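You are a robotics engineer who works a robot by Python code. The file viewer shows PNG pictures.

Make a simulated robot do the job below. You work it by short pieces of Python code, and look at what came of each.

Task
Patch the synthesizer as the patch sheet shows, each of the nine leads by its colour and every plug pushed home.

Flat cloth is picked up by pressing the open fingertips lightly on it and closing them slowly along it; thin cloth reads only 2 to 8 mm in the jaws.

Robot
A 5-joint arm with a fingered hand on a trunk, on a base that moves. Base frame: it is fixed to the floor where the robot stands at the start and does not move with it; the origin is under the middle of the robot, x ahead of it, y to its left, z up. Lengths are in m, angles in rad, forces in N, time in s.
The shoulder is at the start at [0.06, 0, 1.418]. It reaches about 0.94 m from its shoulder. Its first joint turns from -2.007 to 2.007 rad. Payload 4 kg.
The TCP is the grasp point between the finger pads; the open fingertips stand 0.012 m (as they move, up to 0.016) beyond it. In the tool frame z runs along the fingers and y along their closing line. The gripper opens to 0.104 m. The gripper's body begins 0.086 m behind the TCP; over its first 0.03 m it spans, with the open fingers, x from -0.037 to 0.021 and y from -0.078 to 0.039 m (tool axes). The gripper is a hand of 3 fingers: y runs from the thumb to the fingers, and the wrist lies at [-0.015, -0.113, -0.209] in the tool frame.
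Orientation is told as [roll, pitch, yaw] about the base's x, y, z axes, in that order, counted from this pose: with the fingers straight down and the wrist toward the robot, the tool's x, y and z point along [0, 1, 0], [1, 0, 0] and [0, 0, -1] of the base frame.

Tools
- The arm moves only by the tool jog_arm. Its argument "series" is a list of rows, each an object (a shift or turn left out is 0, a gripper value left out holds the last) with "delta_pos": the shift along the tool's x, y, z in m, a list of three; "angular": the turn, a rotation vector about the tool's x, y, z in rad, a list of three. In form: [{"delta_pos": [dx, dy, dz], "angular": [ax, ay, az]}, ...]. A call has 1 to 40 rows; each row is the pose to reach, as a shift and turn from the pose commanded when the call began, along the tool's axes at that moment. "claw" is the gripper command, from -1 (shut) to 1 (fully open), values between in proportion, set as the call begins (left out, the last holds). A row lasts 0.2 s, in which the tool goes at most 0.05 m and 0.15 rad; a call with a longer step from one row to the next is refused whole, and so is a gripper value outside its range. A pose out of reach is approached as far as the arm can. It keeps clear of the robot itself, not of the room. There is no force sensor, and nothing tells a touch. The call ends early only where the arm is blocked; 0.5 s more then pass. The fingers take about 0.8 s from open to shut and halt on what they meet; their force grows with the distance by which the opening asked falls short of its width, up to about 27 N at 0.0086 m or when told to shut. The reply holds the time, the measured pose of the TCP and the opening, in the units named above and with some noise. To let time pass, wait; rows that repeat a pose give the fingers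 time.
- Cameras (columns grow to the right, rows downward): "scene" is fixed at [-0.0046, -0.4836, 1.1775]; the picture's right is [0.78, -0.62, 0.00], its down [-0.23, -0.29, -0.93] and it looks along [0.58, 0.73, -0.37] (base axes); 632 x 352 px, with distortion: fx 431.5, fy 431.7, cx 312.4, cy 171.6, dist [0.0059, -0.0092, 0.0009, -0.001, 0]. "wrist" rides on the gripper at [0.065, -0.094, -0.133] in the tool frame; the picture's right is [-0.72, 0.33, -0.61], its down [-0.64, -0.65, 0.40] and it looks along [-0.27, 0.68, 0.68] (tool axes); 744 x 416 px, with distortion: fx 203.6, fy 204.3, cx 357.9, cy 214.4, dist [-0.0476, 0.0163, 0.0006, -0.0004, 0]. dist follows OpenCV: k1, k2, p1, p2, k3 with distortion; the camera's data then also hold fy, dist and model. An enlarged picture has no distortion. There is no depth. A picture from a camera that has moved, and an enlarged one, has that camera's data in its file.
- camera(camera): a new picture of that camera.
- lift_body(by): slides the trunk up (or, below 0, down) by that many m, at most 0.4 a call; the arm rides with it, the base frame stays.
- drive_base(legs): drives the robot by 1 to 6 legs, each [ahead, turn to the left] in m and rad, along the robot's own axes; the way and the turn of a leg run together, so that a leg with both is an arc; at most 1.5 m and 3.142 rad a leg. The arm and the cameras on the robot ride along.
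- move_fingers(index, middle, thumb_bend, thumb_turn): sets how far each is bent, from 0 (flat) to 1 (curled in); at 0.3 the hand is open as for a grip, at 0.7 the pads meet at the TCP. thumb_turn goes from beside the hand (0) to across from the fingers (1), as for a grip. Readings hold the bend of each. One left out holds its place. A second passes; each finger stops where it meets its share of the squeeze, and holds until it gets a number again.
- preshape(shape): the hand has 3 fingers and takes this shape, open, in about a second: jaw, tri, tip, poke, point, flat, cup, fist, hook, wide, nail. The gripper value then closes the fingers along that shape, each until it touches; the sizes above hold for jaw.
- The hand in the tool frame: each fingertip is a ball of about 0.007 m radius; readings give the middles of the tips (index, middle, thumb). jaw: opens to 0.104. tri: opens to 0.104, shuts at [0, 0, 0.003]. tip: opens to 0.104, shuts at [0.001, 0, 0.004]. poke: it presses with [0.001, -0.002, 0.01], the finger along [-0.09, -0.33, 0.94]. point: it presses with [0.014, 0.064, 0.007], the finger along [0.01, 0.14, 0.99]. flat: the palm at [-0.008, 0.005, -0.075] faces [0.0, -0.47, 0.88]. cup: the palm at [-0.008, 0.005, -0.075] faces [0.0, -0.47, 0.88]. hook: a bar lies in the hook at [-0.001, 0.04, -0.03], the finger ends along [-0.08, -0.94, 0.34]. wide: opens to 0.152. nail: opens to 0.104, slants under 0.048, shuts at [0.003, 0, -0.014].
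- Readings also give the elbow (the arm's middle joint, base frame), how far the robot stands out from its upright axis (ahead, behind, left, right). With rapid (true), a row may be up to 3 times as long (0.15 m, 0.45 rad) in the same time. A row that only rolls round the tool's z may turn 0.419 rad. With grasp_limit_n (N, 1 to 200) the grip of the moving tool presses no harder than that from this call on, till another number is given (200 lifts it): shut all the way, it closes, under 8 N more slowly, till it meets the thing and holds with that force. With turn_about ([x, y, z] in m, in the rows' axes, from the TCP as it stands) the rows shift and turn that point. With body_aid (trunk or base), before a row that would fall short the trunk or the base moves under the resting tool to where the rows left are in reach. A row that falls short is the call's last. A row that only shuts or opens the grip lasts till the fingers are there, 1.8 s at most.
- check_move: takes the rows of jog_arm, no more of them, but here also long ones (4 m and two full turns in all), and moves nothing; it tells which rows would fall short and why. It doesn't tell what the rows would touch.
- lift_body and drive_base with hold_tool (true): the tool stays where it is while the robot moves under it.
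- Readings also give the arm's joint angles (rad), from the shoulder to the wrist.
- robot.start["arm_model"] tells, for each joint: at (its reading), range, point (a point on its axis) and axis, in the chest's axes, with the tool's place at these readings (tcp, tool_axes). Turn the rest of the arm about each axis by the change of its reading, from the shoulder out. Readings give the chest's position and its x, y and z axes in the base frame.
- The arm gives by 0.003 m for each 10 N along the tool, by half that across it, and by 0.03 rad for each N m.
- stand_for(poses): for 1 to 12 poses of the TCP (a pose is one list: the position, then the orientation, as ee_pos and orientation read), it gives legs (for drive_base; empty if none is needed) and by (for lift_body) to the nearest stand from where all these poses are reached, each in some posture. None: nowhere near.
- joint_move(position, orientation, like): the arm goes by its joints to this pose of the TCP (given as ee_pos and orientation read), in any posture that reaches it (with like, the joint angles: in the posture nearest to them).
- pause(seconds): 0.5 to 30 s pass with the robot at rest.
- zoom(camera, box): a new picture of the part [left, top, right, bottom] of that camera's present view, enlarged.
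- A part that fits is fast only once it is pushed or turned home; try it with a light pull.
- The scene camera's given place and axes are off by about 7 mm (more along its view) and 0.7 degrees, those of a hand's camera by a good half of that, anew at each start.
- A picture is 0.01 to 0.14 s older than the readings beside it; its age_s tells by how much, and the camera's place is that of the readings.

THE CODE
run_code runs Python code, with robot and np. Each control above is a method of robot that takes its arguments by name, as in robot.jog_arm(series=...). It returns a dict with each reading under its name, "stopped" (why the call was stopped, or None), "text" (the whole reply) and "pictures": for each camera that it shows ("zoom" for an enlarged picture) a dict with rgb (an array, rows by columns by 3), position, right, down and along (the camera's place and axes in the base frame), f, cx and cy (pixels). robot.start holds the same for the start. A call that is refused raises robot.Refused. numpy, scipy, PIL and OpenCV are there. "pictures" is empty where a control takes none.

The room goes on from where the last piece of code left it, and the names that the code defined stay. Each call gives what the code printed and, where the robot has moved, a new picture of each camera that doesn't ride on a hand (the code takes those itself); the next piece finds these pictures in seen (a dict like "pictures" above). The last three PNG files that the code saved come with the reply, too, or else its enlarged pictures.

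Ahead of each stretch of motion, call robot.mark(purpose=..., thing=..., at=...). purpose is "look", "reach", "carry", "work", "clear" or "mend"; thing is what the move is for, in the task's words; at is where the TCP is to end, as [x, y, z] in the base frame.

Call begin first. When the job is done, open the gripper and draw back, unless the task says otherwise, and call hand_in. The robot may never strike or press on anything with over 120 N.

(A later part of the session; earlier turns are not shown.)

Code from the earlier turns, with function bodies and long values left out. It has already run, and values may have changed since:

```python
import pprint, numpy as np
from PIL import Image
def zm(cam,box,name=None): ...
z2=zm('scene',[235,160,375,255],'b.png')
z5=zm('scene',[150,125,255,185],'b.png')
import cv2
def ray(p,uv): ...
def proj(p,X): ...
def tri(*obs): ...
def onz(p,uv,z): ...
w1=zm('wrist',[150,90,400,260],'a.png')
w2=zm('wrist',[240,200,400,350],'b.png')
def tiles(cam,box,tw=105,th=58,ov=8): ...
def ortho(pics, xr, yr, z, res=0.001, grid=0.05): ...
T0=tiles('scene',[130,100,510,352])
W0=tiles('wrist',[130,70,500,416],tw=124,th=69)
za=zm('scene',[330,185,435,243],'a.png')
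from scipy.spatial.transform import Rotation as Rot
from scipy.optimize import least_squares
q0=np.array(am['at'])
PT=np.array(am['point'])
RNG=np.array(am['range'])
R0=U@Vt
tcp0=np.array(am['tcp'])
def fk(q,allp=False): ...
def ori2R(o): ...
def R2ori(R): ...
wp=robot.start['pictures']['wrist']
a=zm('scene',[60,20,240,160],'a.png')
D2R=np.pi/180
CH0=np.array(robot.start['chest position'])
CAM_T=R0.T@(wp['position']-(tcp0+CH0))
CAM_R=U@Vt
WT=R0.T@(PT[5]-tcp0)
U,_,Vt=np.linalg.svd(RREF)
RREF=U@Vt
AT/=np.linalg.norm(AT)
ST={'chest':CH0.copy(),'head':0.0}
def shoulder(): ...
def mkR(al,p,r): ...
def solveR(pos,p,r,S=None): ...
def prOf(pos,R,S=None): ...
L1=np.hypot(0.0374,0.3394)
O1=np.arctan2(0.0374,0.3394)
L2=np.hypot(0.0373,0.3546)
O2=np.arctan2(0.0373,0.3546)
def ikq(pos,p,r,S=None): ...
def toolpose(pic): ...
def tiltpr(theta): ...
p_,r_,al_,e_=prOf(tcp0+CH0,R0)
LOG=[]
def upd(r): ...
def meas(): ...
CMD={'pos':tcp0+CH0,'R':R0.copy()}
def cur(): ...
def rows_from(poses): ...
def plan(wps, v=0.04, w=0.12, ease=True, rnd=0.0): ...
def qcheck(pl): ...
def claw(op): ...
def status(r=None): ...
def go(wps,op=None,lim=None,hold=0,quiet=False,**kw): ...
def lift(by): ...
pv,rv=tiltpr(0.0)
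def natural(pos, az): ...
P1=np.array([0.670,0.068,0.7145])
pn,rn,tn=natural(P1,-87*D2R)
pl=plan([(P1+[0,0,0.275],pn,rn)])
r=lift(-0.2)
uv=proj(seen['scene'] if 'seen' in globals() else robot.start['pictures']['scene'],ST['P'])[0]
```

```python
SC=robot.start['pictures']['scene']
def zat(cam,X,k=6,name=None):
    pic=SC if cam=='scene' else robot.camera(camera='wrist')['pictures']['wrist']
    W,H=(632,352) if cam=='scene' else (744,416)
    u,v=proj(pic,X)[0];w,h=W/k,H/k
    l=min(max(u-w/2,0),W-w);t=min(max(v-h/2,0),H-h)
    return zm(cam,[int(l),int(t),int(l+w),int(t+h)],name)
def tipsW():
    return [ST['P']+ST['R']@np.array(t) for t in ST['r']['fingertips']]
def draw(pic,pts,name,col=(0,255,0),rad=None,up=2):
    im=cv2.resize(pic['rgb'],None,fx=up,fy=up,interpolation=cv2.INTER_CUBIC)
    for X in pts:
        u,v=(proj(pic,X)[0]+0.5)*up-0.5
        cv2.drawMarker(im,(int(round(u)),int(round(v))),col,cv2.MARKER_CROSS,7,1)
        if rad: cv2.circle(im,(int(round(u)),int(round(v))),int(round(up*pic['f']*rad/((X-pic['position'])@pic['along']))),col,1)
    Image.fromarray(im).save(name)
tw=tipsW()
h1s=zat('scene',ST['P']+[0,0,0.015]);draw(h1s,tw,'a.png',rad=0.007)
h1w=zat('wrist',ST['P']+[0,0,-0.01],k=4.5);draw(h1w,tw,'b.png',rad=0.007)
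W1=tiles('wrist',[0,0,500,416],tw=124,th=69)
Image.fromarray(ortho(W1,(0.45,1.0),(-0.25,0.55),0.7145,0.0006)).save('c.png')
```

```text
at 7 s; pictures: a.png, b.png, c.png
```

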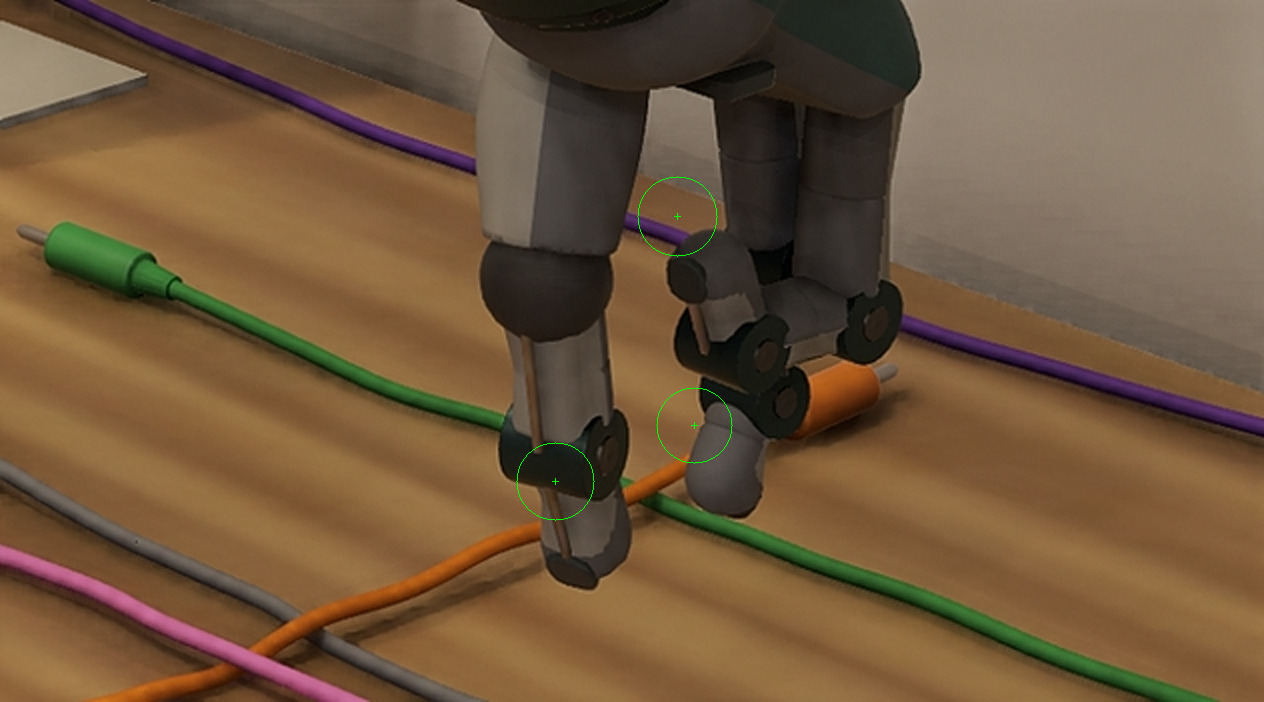

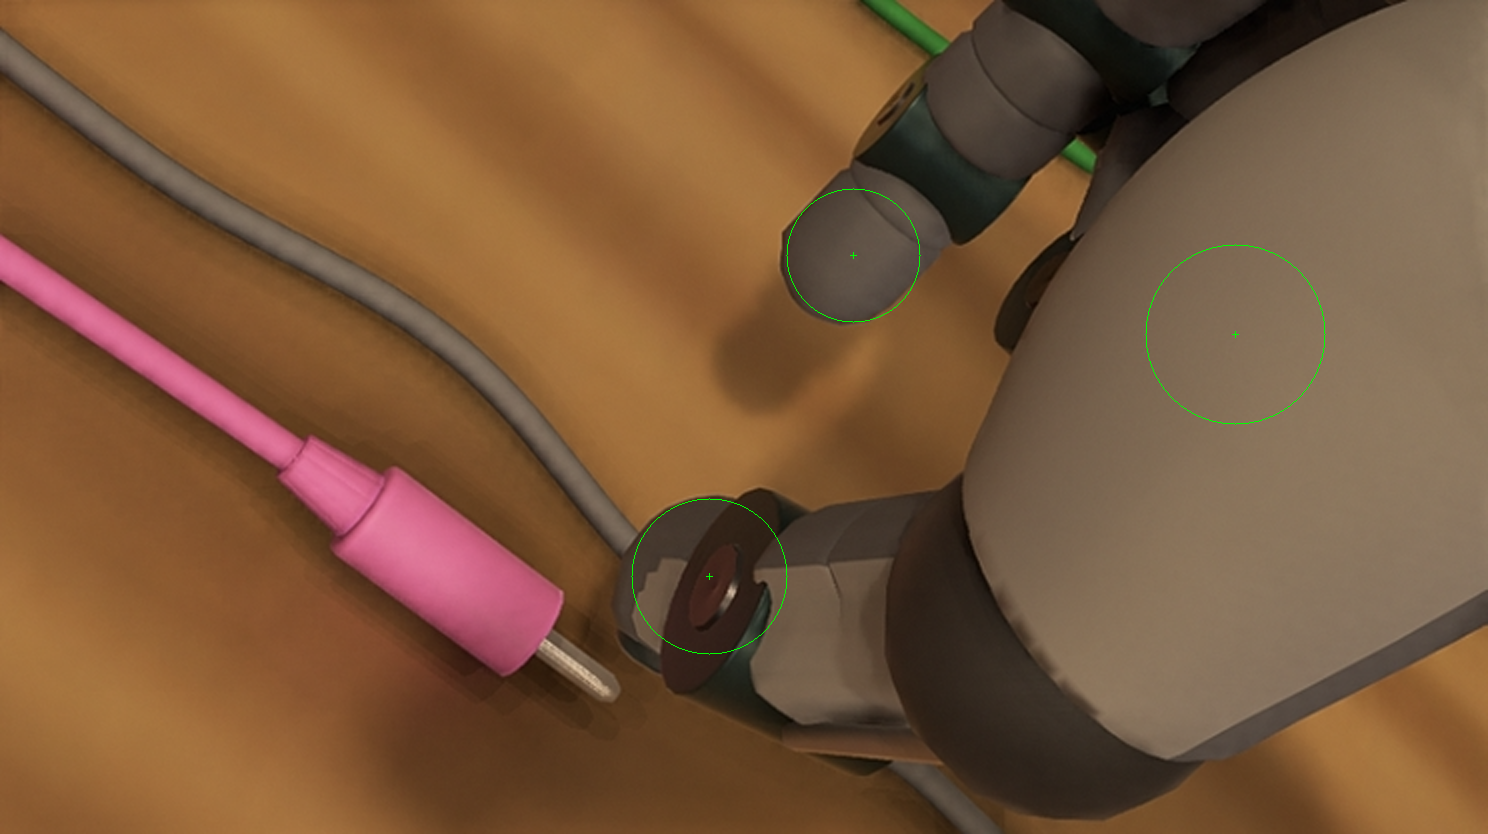

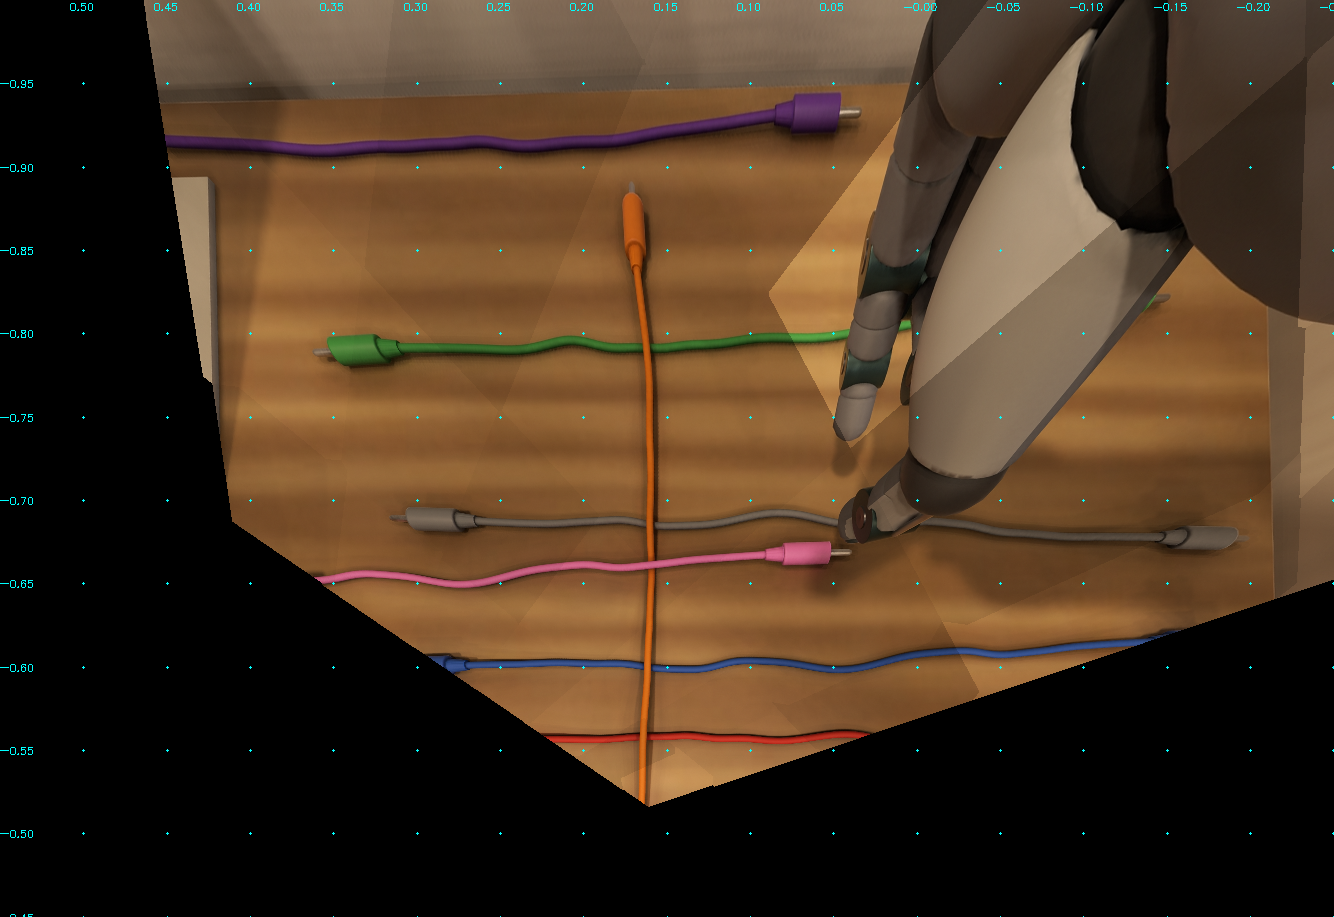

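```python
from scipy.spatial import ConvexHull
from scipy.ndimage import map_coordinates, gaussian_filter
CAL={'s':np.zeros(6),'w':np.zeros(6)}
def Rof(p):
    U,_,Vt=np.linalg.svd(np.stack([p['right'],p['down'],p['along']],1));return U@Vt
def isscene(p): return np.linalg.norm(np.array(p.get('raw',p)['position'])-SC['position'])<1e-3
def cor(p,cal=None,dp=None):
    cal=cal or CAL;p=p.get('raw',p);Rc=Rof(p);c=cal['s'] if isscene(p) else cal['w']
    pos=p['position']+Rc@c[:3];R=Rc@Rot.from_rotvec(c[3:]).as_matrix()
    if dp is not None: pos=pos+dp[:3];R=Rot.from_rotvec(dp[3:]).as_matrix()@R
    q=dict(p);q.update(position=pos,right=R[:,0],down=R[:,1],along=R[:,2],raw=p);return q
def virt(pics,X,f,size=(300,300),up=None):
    o=pics[0]['position'];a=(X-o)/np.linalg.norm(X-o)
    rr=np.cross(pics[0]['down'] if up is None else -np.array(up,float),a);rr/=np.linalg.norm(rr);dd=np.cross(a,rr)
    W,H=size;u,v=np.meshgrid(np.arange(W),np.arange(H))
    P=o+((u-W/2)/f)[...,None]*rr+((v-H/2)/f)[...,None]*dd+a
    P=P.reshape(-1,3);img=np.zeros((H,W,3),np.uint8);best=np.zeros((H,W))
    for p in pics:
        if (X-o)@p['along']<=0: continue
        uv=proj(p,P).astype(np.float32);h,w=p['rgb'].shape[:2]
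        uu=uv[:,0].reshape(H,W);vv=uv[:,1].reshape(H,W)
        m=np.minimum(np.minimum(uu,w-1-uu),np.minimum(vv,h-1-vv))
        if m.max()<=0: continue
        if m.min()>0: m=m+1000
        wv=cv2.remap(p['rgb'],uu,vv,cv2.INTER_CUBIC);sel=m>best;img[sel]=wv[sel];best[sel]=m[sel]
    return dict(position=o,right=rr,down=dd,along=a,f=f,cx=W/2,cy=H/2,rgb=img)
PL={'R':0.0065,'L':0.026,'pr':0.002,'pl':0.014,'sr':0.011}
def perp(d):
    e=np.cross(d,[0,0,1.]) if abs(d[2])<.9 else np.cross(d,[1.,0,0]);e/=np.linalg.norm(e);return e,np.cross(d,e)
def plugparts(C,d,n=40):
    # C: middle of the body, d: toward the pin's tip. local coordinates (e1,e2,d)
    t=np.linspace(0,2*np.pi,n,endpoint=False);ring=lambda r,s:np.stack([r*np.cos(t),r*np.sin(t),np.full(n,s)],1)
    h=PL['L']/2;R=PL['R'];pr=PL['pr'];pl=PL['pl']
    body=np.vstack([ring(R,h-0.0004),ring(R-0.0004,h),ring(R,-h+0.0004),ring(R-0.0004,-h)])
    pin=np.vstack([ring(pr,h)]+[ring(pr*np.cos(a),h+pl-pr+pr*np.sin(a)) for a in (0,.4,.8,1.2,1.5)])
    sr=np.vstack([ring(0.0045,-h),ring(0.003,-h-PL['sr'])])
    return body,pin,sr
def Bof(d): e1,e2=perp(d);return np.stack([e1,e2,d],1)
def outline(pic,C,d,step=4):
    B=Bof(d);parts=plugparts(C,d);hulls=[]
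    for L in parts:
        uv=proj(pic,C+L@B.T);h=ConvexHull(uv).vertices;hulls.append((uv[h],L[h]))
    S=[]
    for k,(uv,L) in enumerate(hulls):
        nx=np.roll(uv,-1,0);Ln=np.roll(L,-1,0);ln=np.linalg.norm(nx-uv,axis=1);cs=np.r_[0,np.cumsum(ln)]
        for s in np.arange(0,cs[-1],step):
            i=np.searchsorted(cs,s,'right')-1;a=(s-cs[i])/ln[i];pt=uv[i]*(1-a)+nx[i]*a;tg=(nx[i]-uv[i])/ln[i]
            if any(cv2.pointPolygonTest(hulls[j][0].astype(np.float32),(float(pt[0]),float(pt[1])),True)>-2 for j in range(3) if j!=k): continue
            S.append(np.r_[L[i]*(1-a)+Ln[i]*a,pt,tg[1],-tg[0],k])
    return np.array(S),B
def feat(pic):
    if 'ft' not in pic:
        im=pic['rgb'].astype(float)+8;s=im.sum(2,keepdims=True)
        pic['ft']=gaussian_filter(np.concatenate([im/s*4,np.log(s)*0.55],2),(0.8,0.8,0))
    return pic['ft']
def edges(pic,S,rng):
    F=feat(pic);ts=np.arange(-rng-1,rng+1.01,0.5)
    pts=S[:,None,3:5]+ts[None,:,None]*S[:,None,5:7]
    prof=np.stack([map_coordinates(F[...,c],[pts[...,1],pts[...,0]],order=1,mode='nearest') for c in range(4)],-1)
    g=np.linalg.norm(prof[:,4:]-prof[:,:-4],axis=2);tt=ts[2:-2]
    sc=g*np.exp(-0.5*(tt/(0.7*rng))**2);i=np.clip(sc.argmax(1),1,len(tt)-2);ar=np.arange(len(S))
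    a,b,c=g[ar,i-1],g[ar,i],g[ar,i+1];off=np.clip(0.5*(a-c)/np.minimum(a-2*b+c,-1e-9),-1,1)*0.5
    H,W=F.shape[:2];ok=(S[:,3]>3)&(S[:,3]<W-4)&(S[:,4]>3)&(S[:,4]<H-4)
    return tt[i]+off,np.minimum(b/0.15,1)*ok
def fitplug(pics,C,d,prior=None,rngs=(0.003,0.002,0.0012,0.0007,0.0005),occ=None,usepin=True):
    C=np.array(C,float);d=np.array(d,float)/np.linalg.norm(d)
    for rg in rngs:
        data=[]
        for pic in pics:
            sc=pic['f']/((C-pic['position'])@pic['along'])
            S,B=outline(pic,C,d,max(2,sc*0.0007));S=S[S[:,7]<(2 if usepin else 1)]
            if occ is not None: S=S[~occ(pic,C+S[:,:3]@B.T)]
            if len(S)<3: continue
            off,w=edges(pic,S,max(rg*sc,2.0));data.append((pic,S,S[:,3:5]+off[:,None]*S[:,5:7],w,sc))
        def un(x):
            Bn=Rot.from_rotvec(B[:,:2]@x[3:]).as_matrix()@B;return C+x[:3]*1e-3,Bn
        def res(x):
            Cn,Bn=un(x);out=[]
            for pic,S,E,w,sc in data:
                e=((proj(pic,Cn+S[:,:3]@Bn.T)-E)*S[:,5:7]).sum(1);s0=max(0.7,rg*sc*0.25)
                out.append(w*np.sign(e)*np.sqrt(np.log1p((e/s0)**2))*s0)
            if prior: out.append(np.atleast_1d(prior(Cn,Bn[:,2])))
            return np.concatenate(out)
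        x=least_squares(res,np.zeros(5),diff_step=None,x_scale=[1,1,1,.05,.05]).x;C,Bn=un(x);d=Bn[:,2]
    return C,d
def drawplug(pic,C,d,up=1,col=(0,255,0),im=None):
    im=cv2.resize(pic['rgb'],None,fx=up,fy=up,interpolation=cv2.INTER_CUBIC) if im is None else im
    S,B=outline(pic,C,d,5/up)
    for s in S:
        u,v=(s[3:5]+.5)*up-.5
        if 0<=u<im.shape[1]-1 and 0<=v<im.shape[0]-1: im[int(round(v)),int(round(u))]=col
    return im
def mosaic(ims,nc,name):
    h=max(i.shape[0] for i in ims);w=max(i.shape[1] for i in ims);nr=-(-len(ims)//nc)
    M=np.zeros((h*nr,w*nc,3),np.uint8)
    for k,i in enumerate(ims): M[k//nc*h:k//nc*h+i.shape[0],k%nc*w:k%nc*w+i.shape[1]]=i
    Image.fromarray(M).save(name)
dv=lambda a:np.array([np.cos(a*D2R),np.sin(a*D2R),0])
# first guesses of the body middles in each view's own map (z=0.7145)
G={'S':{'yelL':(0.443,0.303,90),'whL':(0.475,0.306,90),'redL':(0.560,0.270,89),'blueL':(0.601,0.286,90),'greyL':(0.686,0.279,88),'greenL':(0.781,0.320,90),'pinkR':(0.667,0.066,-88),'purR':(0.917,0.058,-85),'orN':(0.414,0.171,176),'orF':(0.848,0.160,4),'yelR':(0.4627,-0.140,-88),'whR':(0.506,-0.135,-86)},
 'W0':{'yelL':(0.450,0.308,90),'whL':(0.483,0.310,90),'redL':(0.570,0.274,89),'blueL':(0.611,0.291,90),'greyL':(0.698,0.285,88),'greenL':(0.797,0.329,90),'pinkR':(0.679,0.067,-88),'greenR':(0.828,-0.121,-83),'greyR':(0.688,-0.167,-90)},
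 'W1':{'greyL':(0.689,0.289,88),'greenL':(0.790,0.334,90),'pinkR':(0.6685,0.066,-88),'purR':(0.932,0.060,-87),'orF':(0.865,0.170,4),'greyR':(0.678,-0.171,-90)}}
VS={'S':T0,'W0':W0,'W1':W1};OB={};ims=[]
for vn in G:
    for k,(x,y,a) in G[vn].items():
        C0=np.array([x,y,0.7145]);dist=np.linalg.norm(C0-VS[vn][0]['position'])
        pic=virt(VS[vn],C0,dist*3200,(210,170),up=[0,0,1])
        C,d=fitplug([pic],C0,dv(a),prior=lambda C,d:[(C[2]-0.7145)*1e5,d[2]*300],rngs=(0.004,0.003,0.002,0.0012,0.0008))
        OB[vn,k]=(C,d);im=drawplug(pic,C,d);cv2.putText(im,vn+k,(2,12),0,0.45,(255,255,0));ims.append(im)
        print(vn,k,C,np.arctan2(d[1],d[0])/D2R)
mosaic(ims,7,'a.png')
```

```text
S yelL [0.4427 0.2999 0.7145] 90.71574254723794
S whL [0.4746 0.3031 0.7145] 91.93185806314703
S redL [0.5592 0.2662 0.7145] 87.347458930319
S blueL [0.6002 0.2824 0.7145] 90.87533478064537
S greyL [0.6837 0.2756 0.7145] 86.58449267084431
S greenL [0.7794 0.3176 0.7145] 90.37482243137043
S pinkR [0.6682 0.0664 0.7145] -90.56550059589071
S purR [0.9175 0.0583 0.7145] -77.4660219801401
S orN [0.4143 0.1719 0.7145] 175.31690453077528
S orF [0.8478 0.1599 0.7145] 5.836580662194397
S yelR [ 0.4637 -0.1385  0.7145] -89.0968708966698
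S whR [ 0.5065 -0.1349  0.7145] -87.35516405575913
W0 yelL [0.4496 0.307  0.7145] 93.62138719577753
W0 whL [0.4833 0.3104 0.7145] 94.30042801827155
W0 redL [0.569  0.2735 0.7145] 89.241389321183
W0 blueL [0.6124 0.2906 0.7145] 97.1928857068336
W0 greyL [0.6978 0.2848 0.7145] 90.72617299793797
W0 greenL [0.7999 0.3307 0.7145] 90.2622447352445
W0 pinkR [0.6793 0.0667 0.7145] -88.69366082605882
W0 greenR [ 0.8285 -0.1202  0.7145] -80.42081317088355
W0 greyR [ 0.6885 -0.1666  0.7145] -87.42173490604493
W1 greyL [0.6887 0.2887 0.7145] 88.89491609264839
W1 greenL [0.7904 0.3347 0.7145] 94.83056916525761
W1 pinkR [0.6684 0.0665 0.7145] -88.47359692032532
W1 purR [0.9325 0.0608 0.7145] -85.69646793466683
W1 orF [0.8618 0.1698 0.7145] 3.0447839621784336
W1 greyR [ 0.6775 -0.1705  0.7145] -91.33632754010283
at 7 s; pictures: a.png
```

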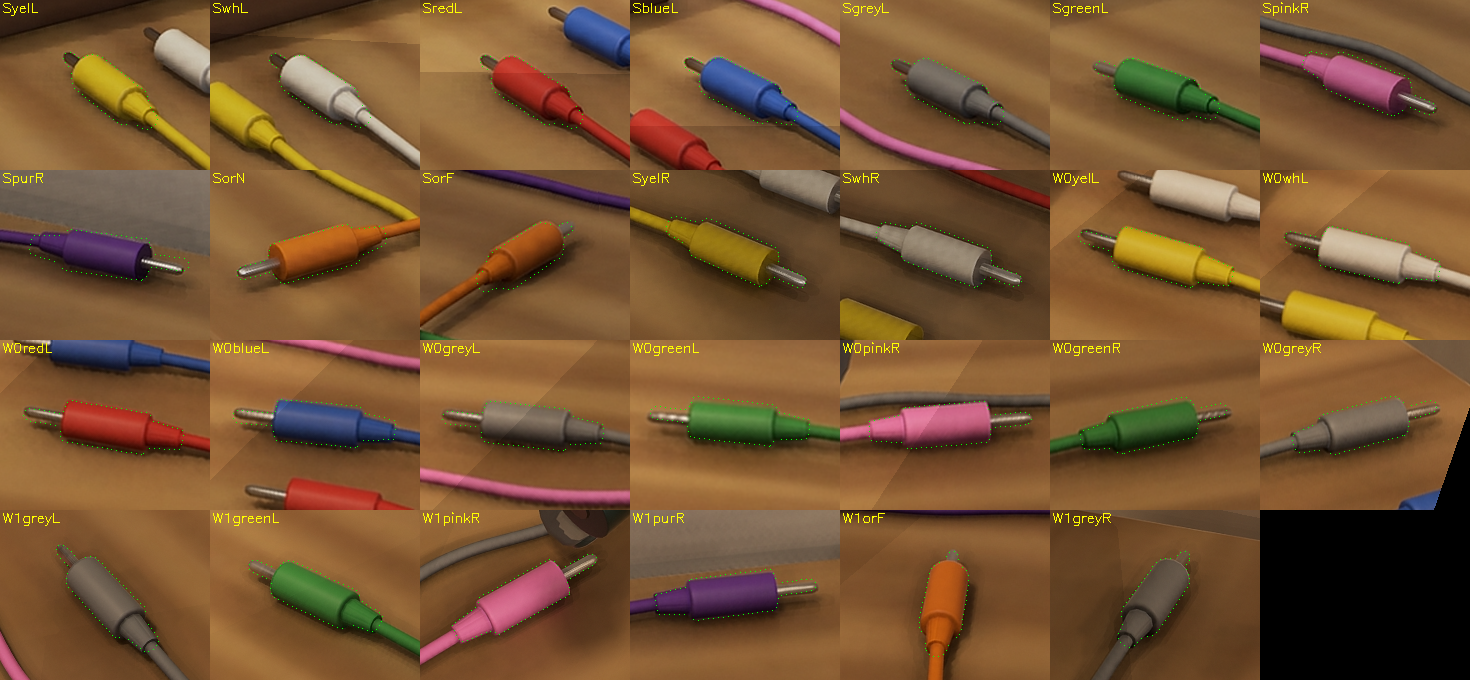

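```python
Pw0,Rw0=toolpose(wp);Pw1,Rw1=ST['P'].copy(),ST['R'].copy()
ft0=np.array(robot.start['fingertips']);ft1=np.array(ST['r']['fingertips'])
FC=[];ims=[]
for nm,pics,P,R,t in [('S0 idx',T0,Pw0,Rw0,ft0[0]),('S0 mid',T0,Pw0,Rw0,ft0[1]),('S0 th',T0,Pw0,Rw0,ft0[2]),('S1 idx',[h1s],Pw1,Rw1,ft1[0]),('S1 mid',[h1s],Pw1,Rw1,ft1[1]),('S1 th',[h1s],Pw1,Rw1,ft1[2]),('W0 idx',W0,Pw0,Rw0,ft0[0]),('W0 mid',W0,Pw0,Rw0,ft0[1]),('W0 th',W0,Pw0,Rw0,ft0[2]),('W1 idx',W1,Pw1,Rw1,ft1[0]),('W1 th',W1,Pw1,Rw1,ft1[2])]:
    X=P+R@t;dist=np.linalg.norm(X-pics[0]['position']);pic=virt(pics,X,dist*8000,(360,360))
    im=np.clip(pic['rgb']*1.5,0,255).astype(np.uint8);cv2.circle(im,(180,180),56,(0,255,0),1);cv2.drawMarker(im,(180,180),(0,255,0),0,7);cv2.putText(im,nm,(2,14),0,0.5,(255,255,0));ims.append(im);FC.append((nm,pic,X))
mosaic(ims,4,'a.png')
```

```text
at 7 s; pictures: a.png
```

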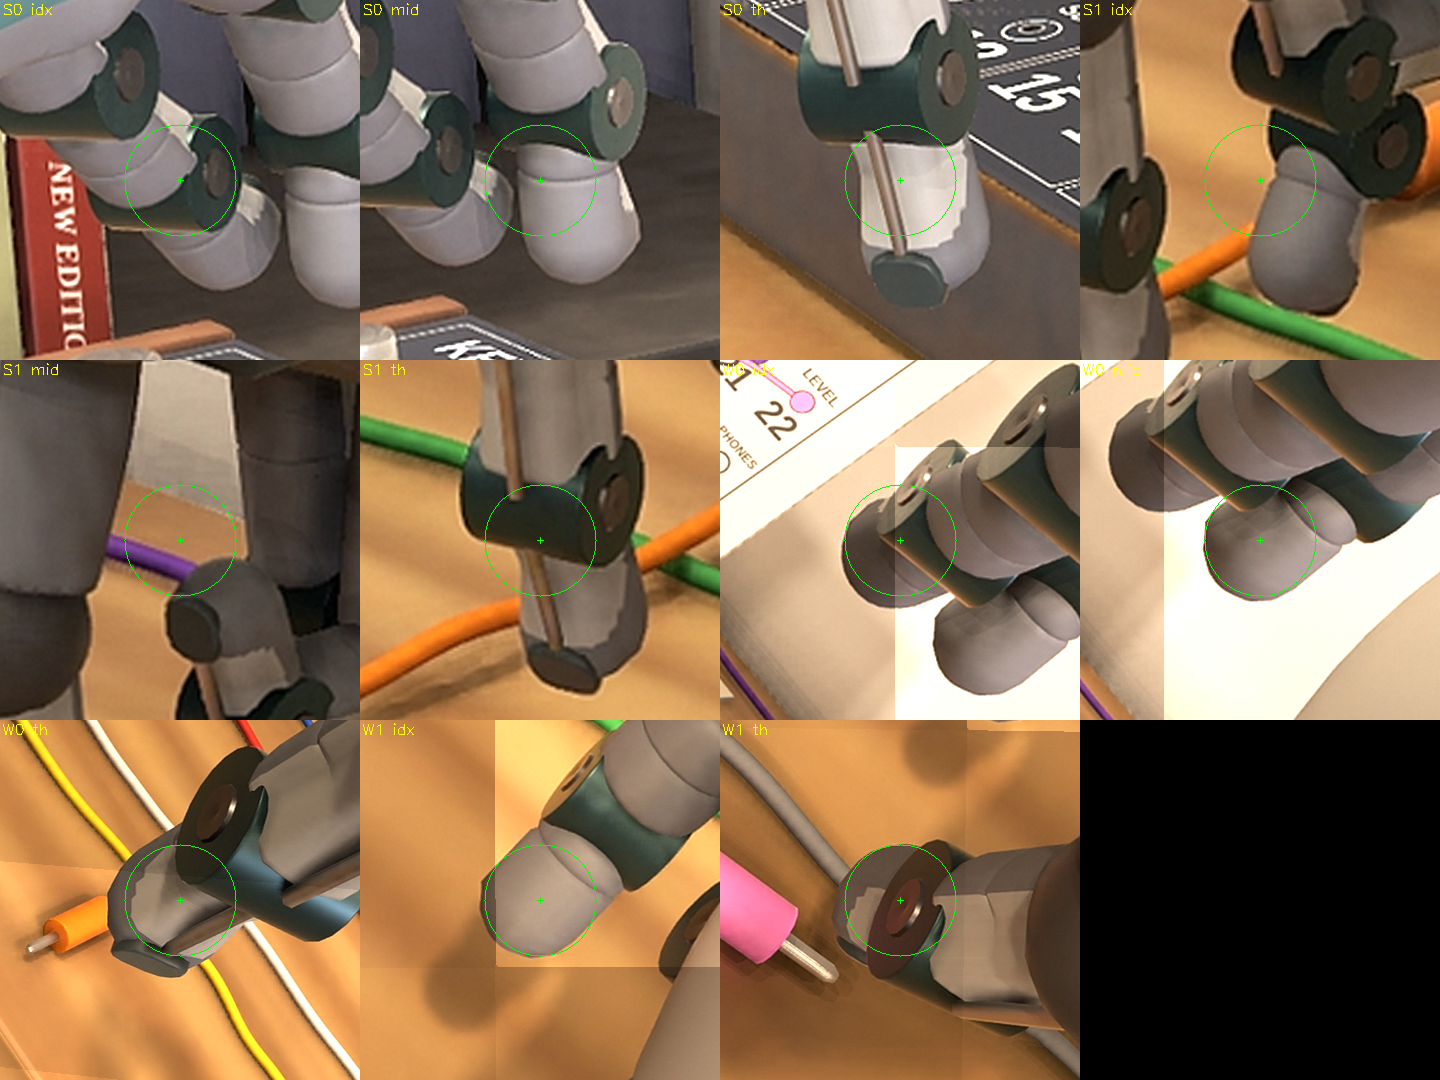

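```python
fo={'S0 idx':(224,235),'S0 mid':(222,227),'S0 th':(206,236),'S1 idx':(223,259),'S1 mid':(222,253),'S1 th':(223,262),'W0 idx':(177,193),'W0 mid':(180,186),'W0 th':(172,188),'W1 idx':(177,183),'W1 th':(176,187)}
# observations as directions in the raw full camera's frame
BASEPIC={'S':SC,'W0':wp,'W1':robot.camera(camera='wrist')['pictures']['wrist']}
POSE={'0':Pw0,'1':Pw1}
OBS=[]  # (view, pose id, point name or ('tool',X), direction in camera frame, sigma in m at the point)
def camdir(view,X): 
    p=BASEPIC[view];v=Rof(p).T@(X-p['position']);return v/np.linalg.norm(v)
for (vn,k),(C,d) in OB.items(): OBS.append((vn,vn[1:] or None,k,camdir(vn,C),0.0005))
for nm,pic,X in FC:
    vn='S' if nm[0]=='S' else nm[:2];o,d=ray(pic,fo[nm]);OBS.append((vn,nm[1],X,camdir(vn,o+d),0.0005))
def addpt(name,*obs,s=0.0005):
    for vn,pic,uv in obs:
        o,d=ray(pic,uv);OBS.append((vn,vn[1:] or None,name,camdir(vn,o+d),s))
addpt('j24',('S',z5,(521,315)),('W0',w1,(383,310)))
addpt('j3',('S',z5,(130,94)),('W0',w1,(209,58)),s=0.001)
addpt('j22',('S',z2,(140,52)),('W0',w2,(306,46)),s=0.001)
def BA(verbose=True,sp=(0.001,0.002)):
    names=sorted({o[2] for o in OBS if isinstance(o[2],str)});pids=sorted(POSE)
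    X0=[]
    for n in names:
        ob=[o for o in OBS if isinstance(o[2],str) and o[2]==n];o=ob[0];p=BASEPIC[o[0]];d=Rof(p)@o[3];z=0.768 if n[0]=='j' else 0.7145
        X0.append(p['position']+d*(z-p['position'][2])/d[2])
    x0=np.r_[np.zeros(12+6*len(pids)),0.7145,np.ravel(X0)];n0=13+6*len(pids)
    def res(x,show=False):
        cal={'s':x[:6],'w':x[6:12]};dp={k:x[12+6*i:18+6*i] for i,k in enumerate(pids)};zt=x[n0-1];Xs=dict(zip(names,x[n0:].reshape(-1,3)))
        cams={}
        for vn,p in BASEPIC.items():
            c=cal['s'] if vn=='S' else cal['w'];Rc=Rof(p);pos=p['position']+Rc@c[:3];R=Rc@Rot.from_rotvec(c[3:]).as_matrix()
            if vn!='S':
                e=dp[vn[1:]];Q=Rot.from_rotvec(e[3:]).as_matrix();pos=POSE[vn[1:]]+e[:3]+Q@(pos-POSE[vn[1:]]);R=Q@R
            cams[vn]=(pos,R)
        out=[]
        for vn,pid,n,dr,s in OBS:
            if isinstance(n,str): X=Xs[n]
            else: e=dp[pid];X=POSE[pid]+e[:3]+Rot.from_rotvec(e[3:]).apply(n-POSE[pid])
            pos,R=cams[vn];v=R.T@(X-pos);e=(v-dr*(v@dr));out.append(e/s)
            if show and np.linalg.norm(e)>1.2*s: print(vn,n if isinstance(n,str) else 'tip',e*1e3)
        out.append(x[:6]/[.004,.004,.007,.008,.008,.008]);out.append(x[6:12]/[.0025,.0025,.004,.005,.005,.005])
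        for k in pids: out.append(dp[k]/([sp[0]]*3+[sp[1]]*3))
        out.append(np.array([(Xs[n][2]-zt)/0.0003 for n in names if n[0] not in 'jk']))
        return np.concatenate(out)
    s=least_squares(res,x0,x_scale=0.001);x=s.x;sd=np.sqrt(np.diag(np.linalg.inv(s.jac.T@s.jac)))
    if verbose:
        res(x,True);print('cost',s.cost,'scene',x[:6]*1e3,'+-',sd[:6]*1e3,'\nwrist',x[6:12]*1e3,'+-',sd[6:12]*1e3,'\nplug z',x[n0-1],sd[n0-1])
        for i,k in enumerate(pids): print('pose',k,x[12+6*i:18+6*i]*1e3)
    CAL['s'],CAL['w']=x[:6].copy(),x[6:12].copy()
    return dict(zip(names,x[n0:].reshape(-1,3))),x[n0-1]
XS,ZP=BA()
for k,v in XS.items(): print(k,v)
```

```text
S pinkR [ 0.3233  0.5261 -0.1268]
S tip [-0.5213 -0.2806 -0.1485]
S tip [-0.2545  0.7517  0.0316]
S tip [ 0.6534 -0.6163  0.1874]
cost 15.213827256788827 scene [-2.3105  0.405   5.168  10.3792 -2.8886 -2.8226] +- [2.3755 1.715  2.3123 1.9016 2.663  1.657 ] 
wrist [ 0.7813 -0.4892 -0.1994  2.6845 -2.6864 -3.1463] +- [0.4844 0.55   0.6791 2.4129 2.2408 2.4229] 
plug z 0.7259547591650077 0.0010264706407727368
pose 0 [ 0.9252 -0.4848 -0.2147  0.7634 -0.5268 -0.9482]
pose 1 [-0.8668  0.3257  0.2772 -0.0692  0.4218  0.942 ]
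blueL [0.5971 0.2867 0.726 ]
greenL [0.778  0.3258 0.7259]
greenR [ 0.8091 -0.1104  0.726 ]
greyL [0.6811 0.2815 0.7258]
greyR [ 0.6733 -0.1555  0.7259]
j22 [0.5102 0.3989 0.7802]
j24 [0.4533 0.3977 0.7811]
j3 [0.4472 0.8138 0.7773]
orF [0.8463 0.1689 0.7258]
orN [0.4111 0.1735 0.726 ]
pinkR [0.663  0.0705 0.7261]
purR [0.9138 0.0662 0.726 ]
redL [0.5558 0.27   0.7259]
whL [0.4717 0.3053 0.726 ]
whR [ 0.5015 -0.1303  0.726 ]
yelL [0.4396 0.3018 0.7259]
yelR [ 0.4592 -0.1342  0.726 ]
at 7 s; pictures: none, as the robot has not moved
```

```python
def wz(X,k=6): return cor(zat('wrist',X,k))
def sz(X,k=6): return cor(zat('scene',X,k))
C=XS['pinkR'];pw=wz(C);ps_=sz(C)
flat=lambda z:(lambda C,d:[(C[2]-z)*3e3,d[2]*30])
def edgeres(pic,C,d):
    S,B=outline(pic,C,d,3);sc=pic['f']/((C-pic['position'])@pic['along']);off,w=edges(pic,S,0.001*sc);off=off/sc*1e3
    h=PL['L']/2
    side=(S[:,7]==0)&(abs(S[:,2])<h-0.002);fr=(S[:,7]==0)&(S[:,2]>h-0.0005);re=(S[:,7]==0)&(S[:,2]<-h+0.0005)
    pin=(S[:,7]==1)&(S[:,2]<h+PL['pl']-0.003);tip=(S[:,7]==1)&(S[:,2]>h+PL['pl']-0.001);sr=(S[:,7]==2)&(S[:,2]>-h-PL['sr']+0.001)
    return [np.round(np.mean(off[m]),2) if m.any() else None for m in (side,fr,re,pin,tip,sr)]
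C,d=fitplug([pw,ps_],C,dv(-88),prior=flat(0.726));print(C,d,edgeres(pw,C,d),edgeres(ps_,C,d))
PL.update(R=0.006,L=0.025,pr=0.00175,pl=0.0135)
C,d=fitplug([pw,ps_],C,dv(-88),prior=flat(0.726));print(C,d,edgeres(pw,C,d),edgeres(ps_,C,d))
pv_=virt([pw],C,1400,(420,300));pv2=virt([ps_],C,5500,(420,300))
mosaic([drawplug(pv_,C,d,2),drawplug(pv2,C,d,2)],2,'a.png')
```

```text
[0.6646 0.0703 0.7254] [ 0.0353 -0.9988 -0.0343] [np.float64(-0.52), np.float64(-0.17), np.float64(-0.55), np.float64(-0.24), np.float64(-0.12), np.float64(-0.21)] [np.float64(-0.44), np.float64(-0.69), np.float64(-0.1), np.float64(-0.47), np.float64(-0.54), np.float64(-0.07)]
[0.664  0.0698 0.7255] [ 0.0366 -0.9993 -0.0054] [np.float64(-0.09), np.float64(0.02), np.float64(0.36), np.float64(0.0), np.float64(0.03), np.float64(-0.11)] [np.float64(-0.01), np.float64(-0.72), np.float64(0.33), np.float64(-0.35), np.float64(-0.88), np.float64(0.23)]
at 7 s; pictures: a.png
```

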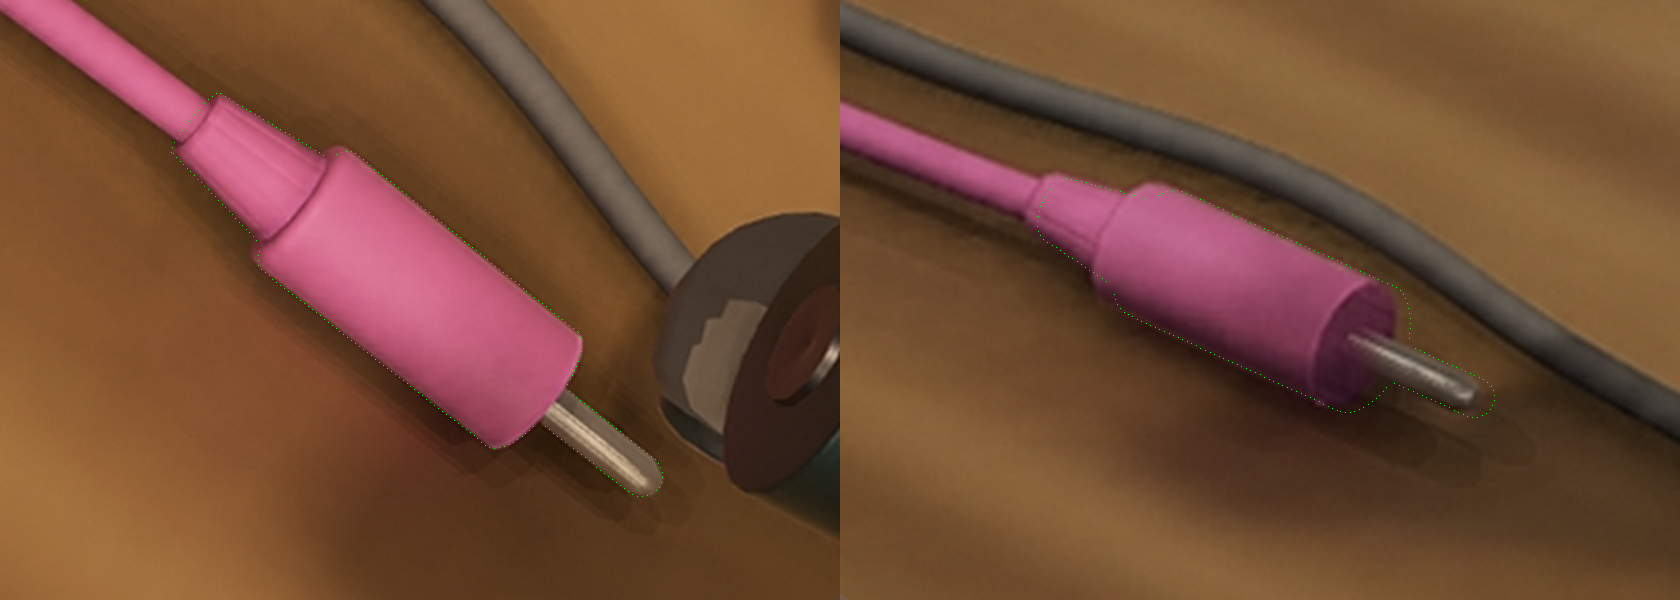

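```python
PL.update(L=0.0254)
ZT=0.7197
PINCH=np.array([0.0,-0.0003,0.0038])
def sync():
    P,R=meas();CMD['pos']=P.copy();p,r,al,e=prOf(P,R);CMD['R']=solveR(P,p,r)[0];return e
def wpAt(X,p,r,v=None,pt=PINCH):
    pos=np.array(X,float)
    for i in range(3): pos=np.array(X)-solveR(pos,p,r)[0]@pt
    return (pos,p,r) if v is None else (pos,p,r,v)
def tpr(t): return tiltpr(t) if abs(t)>0.03 else (pv,t*1.66)
def look2(X,name='a.png',k=6,pts=(),plug=None):
    a=wz(X,k);b=sz(X,6);ims=[]
    for pic in (a,b):
        im=pic['rgb'].copy()
        if plug is not None: im=drawplug(pic,*plug,im=im)
        for Xp in pts:
            u,v=proj(pic,Xp)[0];cv2.drawMarker(im,(int(round(u)),int(round(v))),(0,255,255),0,7,1)
        ims.append(im)
    mosaic(ims,2,name);return a,b
print(sync())
Cg,dg=C.copy(),d.copy();Xg=Cg-0.002*dg;Xg[2]=ZT+0.0082
pn,rn,tn=natural(Xg,np.arctan2(dg[1],dg[0]))
robot.mark(purpose='reach',thing='pink lead, its free plug',at=[float(x) for x in wpAt(Xg,pn,rn)[0]])
r=go([wpAt(Xg+[0,0,0.02],pn,rn),wpAt(Xg,pn,rn,0.012)],op=0.021,v=0.03)
a,b=look2(Xg,pts=tipsW(),plug=(Cg,dg))
```

```text
0.0011309067449277546
t 8.4 stopped None open 0.0209 bend [0.62, 0.93, 0.62, 1.0] chest [0.0003, 0.0007, 1.2194]
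 cmd [0.6643 0.0716 0.7317] meas [0.6656 0.0704 0.7319] err mm [ 1.3057 -1.1801  0.1838] rot mrad [0.1642 2.0871 1.3508] ee-meas [-1.2647  1.8529  1.7192]
 tips [[-0.0004, 0.0166, 0.0041], [-0.0089, -0.0044, -0.0469], [0.0004, -0.019, 0.0027]]
at 9 s; pictures: scene, a.png
```

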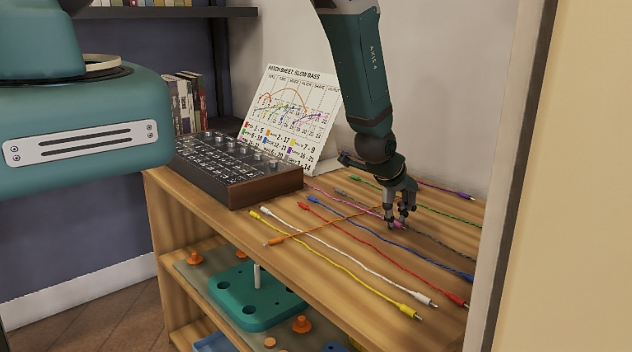

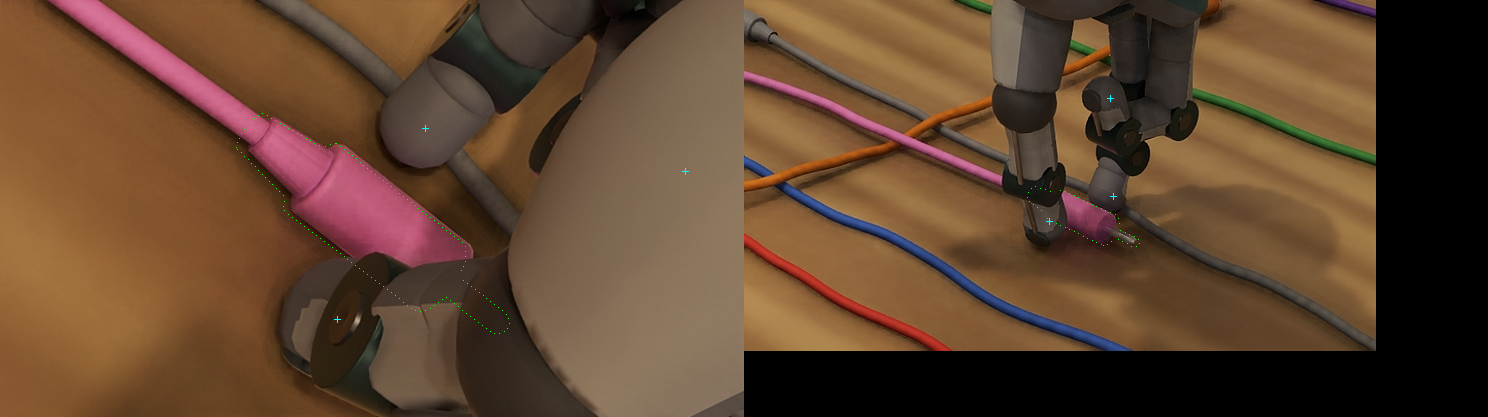

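```python
def fing_occ(pic,Xs):
    # rough capsules of thumb and index in the tool frame, true where they hide the points
    P,R=ST['P'],ST['R'];ft=np.array(ST['r']['fingertips']);ti,tt=ft[0],ft[2]
    caps=[(tt,tt+[0,-0.004,-0.018],0.0088),(tt+[-0.004,-0.005,-0.02],tt+[0.004,-0.005,-0.02],0.0105),(tt+[0,-0.005,-0.02],tt+[-0.002,-0.010,-0.05],0.0105),(tt+[-0.002,-0.011,-0.052],tt+[-0.004,-0.022,-0.09],0.0155),
          (ti,ti+[0,0.007,-0.014],0.0078),(ti+[0,0.008,-0.016],ti+[0.004,0.024,-0.035],0.0105),(ti+[0.004,0.024,-0.035],ti+[0.008,0.03,-0.075],0.011),(ft[1],ft[1]+[0,0.008,0.016],0.009),(ft[1]+[0,0.008,0.016],ft[1]+[-0.003,0.036,0.01],0.011)]
    o=pic['position'];V=Xs-o;Lr=np.linalg.norm(V,axis=1);V=V/Lr[:,None];m=np.zeros(len(Xs),bool)
    for a,b,rad in caps:
        for s in np.linspace(0,1,8):
            c=P+R@(a+(b-a)*s)-o;t=V@c;dd=np.linalg.norm(c-V*t[:,None],axis=1)
            m|=(dd<rad)&(t<Lr+0.002)
    return m
C2,d2=fitplug([a],Cg,dg,prior=flat(0.7255),occ=fing_occ);print(C2,d2,edgeres(a,C2,d2))
def grip(op,lim=None,n=1):
    args={'series':[{}]*n,'claw':claw(op)}
    if lim is not None: args['grasp_limit_n']=lim
    args['series']=[{'delta_pos':[0,0,0]} for i in range(n)]
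    r=robot.jog_arm(**args);upd(r);status(r);return r
r=grip(0,2)
a,b=look2(Xg,pts=tipsW(),plug=(C2,d2))
```

```text
[0.6648 0.0688 0.7253] [ 0.0203 -0.9998  0.0091] [np.float64(-0.01), np.float64(-0.1), np.float64(-0.0), np.float64(-0.0), np.float64(0.41), np.float64(-0.21)]
t 9.9 stopped None open 0.008 bend [0.67, 0.94, 0.66, 1.0] chest [0.0004, 0.0006, 1.2194]
 cmd [0.6643 0.0716 0.7317] meas [0.6655 0.0702 0.7319] err mm [ 1.2141 -1.4066  0.2006] rot mrad [0.1814 1.9025 1.052 ] ee-meas [-1.273   1.7793  1.7024]
 tips [[0.0006, 0.0099, 0.0041], [-0.0091, -0.0034, -0.049], [0.0003, -0.0123, 0.0029]]
at 10 s; pictures: scene, a.png
```

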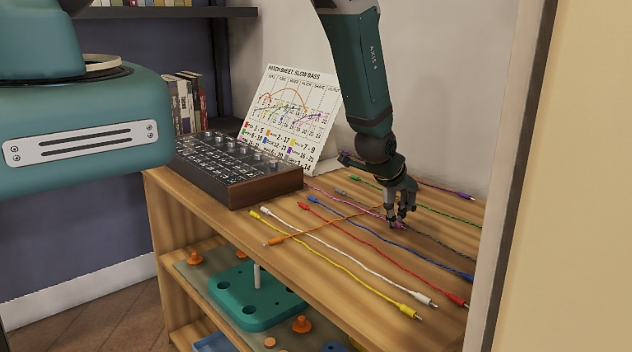

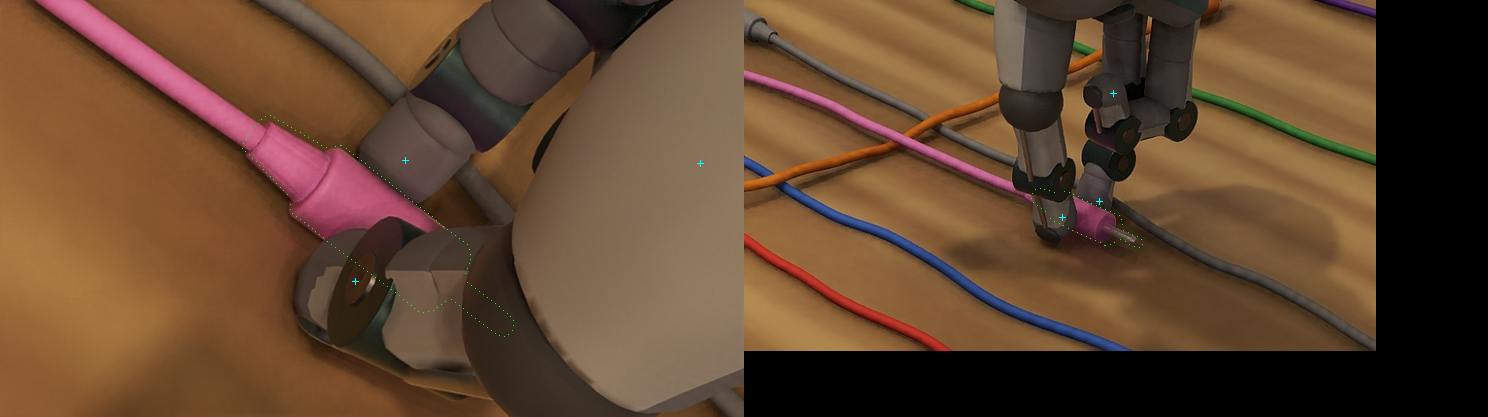

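```python
def pinchpt():
    ft=np.array(ST['r']['fingertips']);return (ft[0]+ft[2])/2
def rollpath(X,t0,t1,X1=None,step=5):
    n=max(1,int(np.ceil(abs(t1-t0)/(step*D2R))));X1=X if X1 is None else X1
    return [wpAt(X+(X1-X)*s,*tpr(t0+(t1-t0)*s),pt=pinchpt()) for s in np.linspace(0,1,n+1)[1:]]
Xp=CMD['pos']+CMD['R']@pinchpt();print(Xp)
robot.mark(purpose='work',thing='pink plug, turned in the pinch',at=[float(x) for x in Xp])
r=go(rollpath(Xp,tn,-45*D2R),w=0.11)
Xp=ST['P']+ST['R']@pinchpt()
dpred=-(ST['R'][:,0]*np.sin(45*D2R))+ST['R'][:,2]*np.cos(45*D2R);Cpred=Xp+0.002*dpred;Cpred[2]=0.7257
a,b=look2(Xp,pts=tipsW(),plug=(Cpred,dpred))
```

```text
[0.663  0.0722 0.7282]
t 12.8 stopped None open 0.0081 bend [0.67, 0.95, 0.66, 1.0] chest [0.0002, 0.0006, 1.2194]
 cmd [0.6621 0.0744 0.731 ] meas [0.6629 0.0754 0.7315] err mm [0.8285 0.931  0.5177] rot mrad [4.8291 2.6116 0.7322] ee-meas [-1.7933 -0.5708 -0.8283]
 tips [[0.0006, 0.0099, 0.0041], [-0.0095, -0.0038, -0.05], [0.0003, -0.0123, 0.0029]]
at 13 s; pictures: scene, a.png
```

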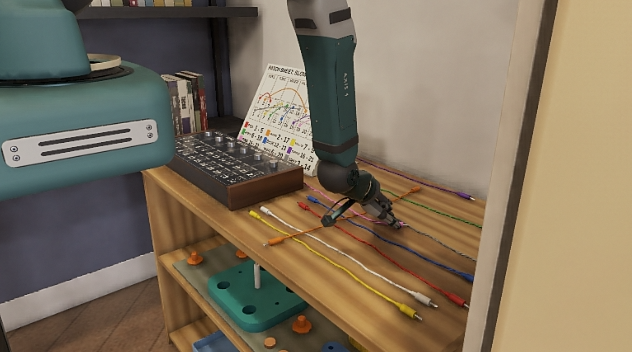

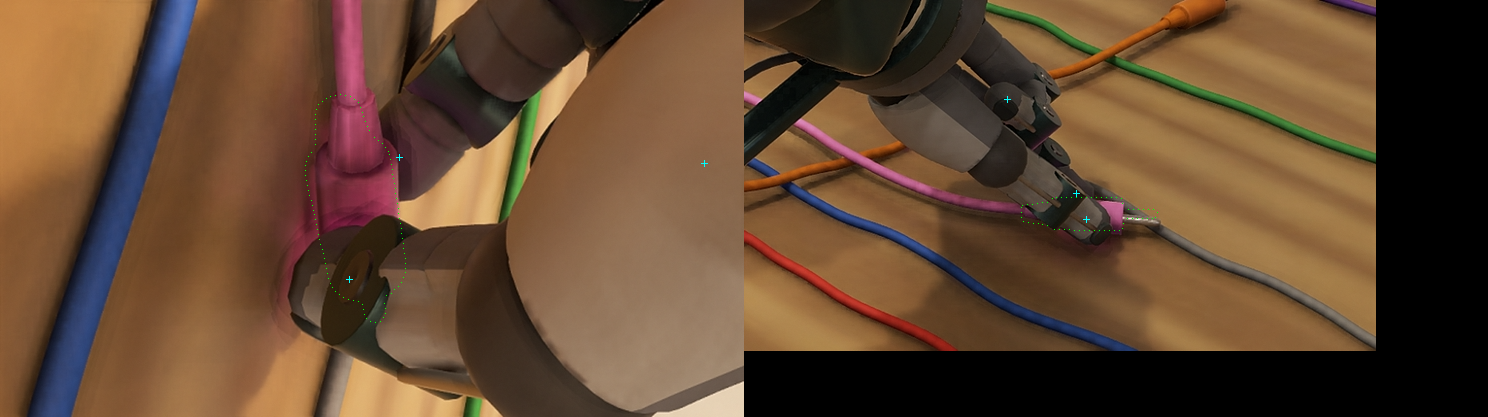

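```python
C3,d3=fitplug([a,b],Cpred,dpred,occ=fing_occ);print(C3,d3,np.arctan2(d3[1],d3[0])/D2R)
def inhand(C,d): return ST['R'].T@(C-ST['P']),ST['R'].T@d
print(inhand(C3,d3))
r=grip(0,20)
pt,rt=tpr(-45*D2R)
robot.mark(purpose='carry',thing='pink lead, drawn out from behind the synth',at=[0.645,-0.135,0.765])
r=go([(CMD['pos']+[0,-0.01,0.025],pt,rt),([0.645,-0.135,0.765],pt,rt)],v=0.035,rnd=0.8)
ch,dh=inhand(C3,d3) if False else (None,None)
Xp=ST['P']+ST['R']@pinchpt()
a,b=look2(Xp,pts=tipsW())
z=zm('scene',[260,160,470,277],'b.png')
```

```text
[0.669  0.0744 0.7237] [ 0.8867 -0.4123 -0.2093] -24.940966720419574
(array([0.0016, 0.0029, 0.0094]), array([-0.5303,  0.2144,  0.8203]))
t 13.5 stopped None open 0.0067 bend [0.68, 0.97, 0.67, 1.0] chest [0.0001, 0.0006, 1.2194]
 cmd [0.6621 0.0744 0.731 ] meas [0.6624 0.075  0.7321] err mm [0.3375 0.5666 1.0464] rot mrad [3.1666 0.7644 2.6123] ee-meas [-1.2023 -0.1064 -1.157 ]
 tips [[0.001, 0.009, 0.0045], [-0.0094, -0.0034, -0.0545], [-0.0008, -0.0111, 0.0013]]
t 16.1 stopped None open 0.0048 bend [0.67, 1.0, 0.67, 1.0] chest [0.0005, 0.0005, 1.2194]
 cmd [ 0.645 -0.135  0.765] meas [ 0.6445 -0.1349  0.7653] err mm [-0.4541  0.0803  0.2553] rot mrad [2.3993 3.2435 0.5407] ee-meas [-0.1459 -0.8803 -0.4553]
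 tips [[0.001, 0.009, 0.0045], [-0.0088, -0.0021, -0.0589], [0.0005, -0.0122, 0.003]]
at 16 s; pictures: scene, a.png, b.png
```

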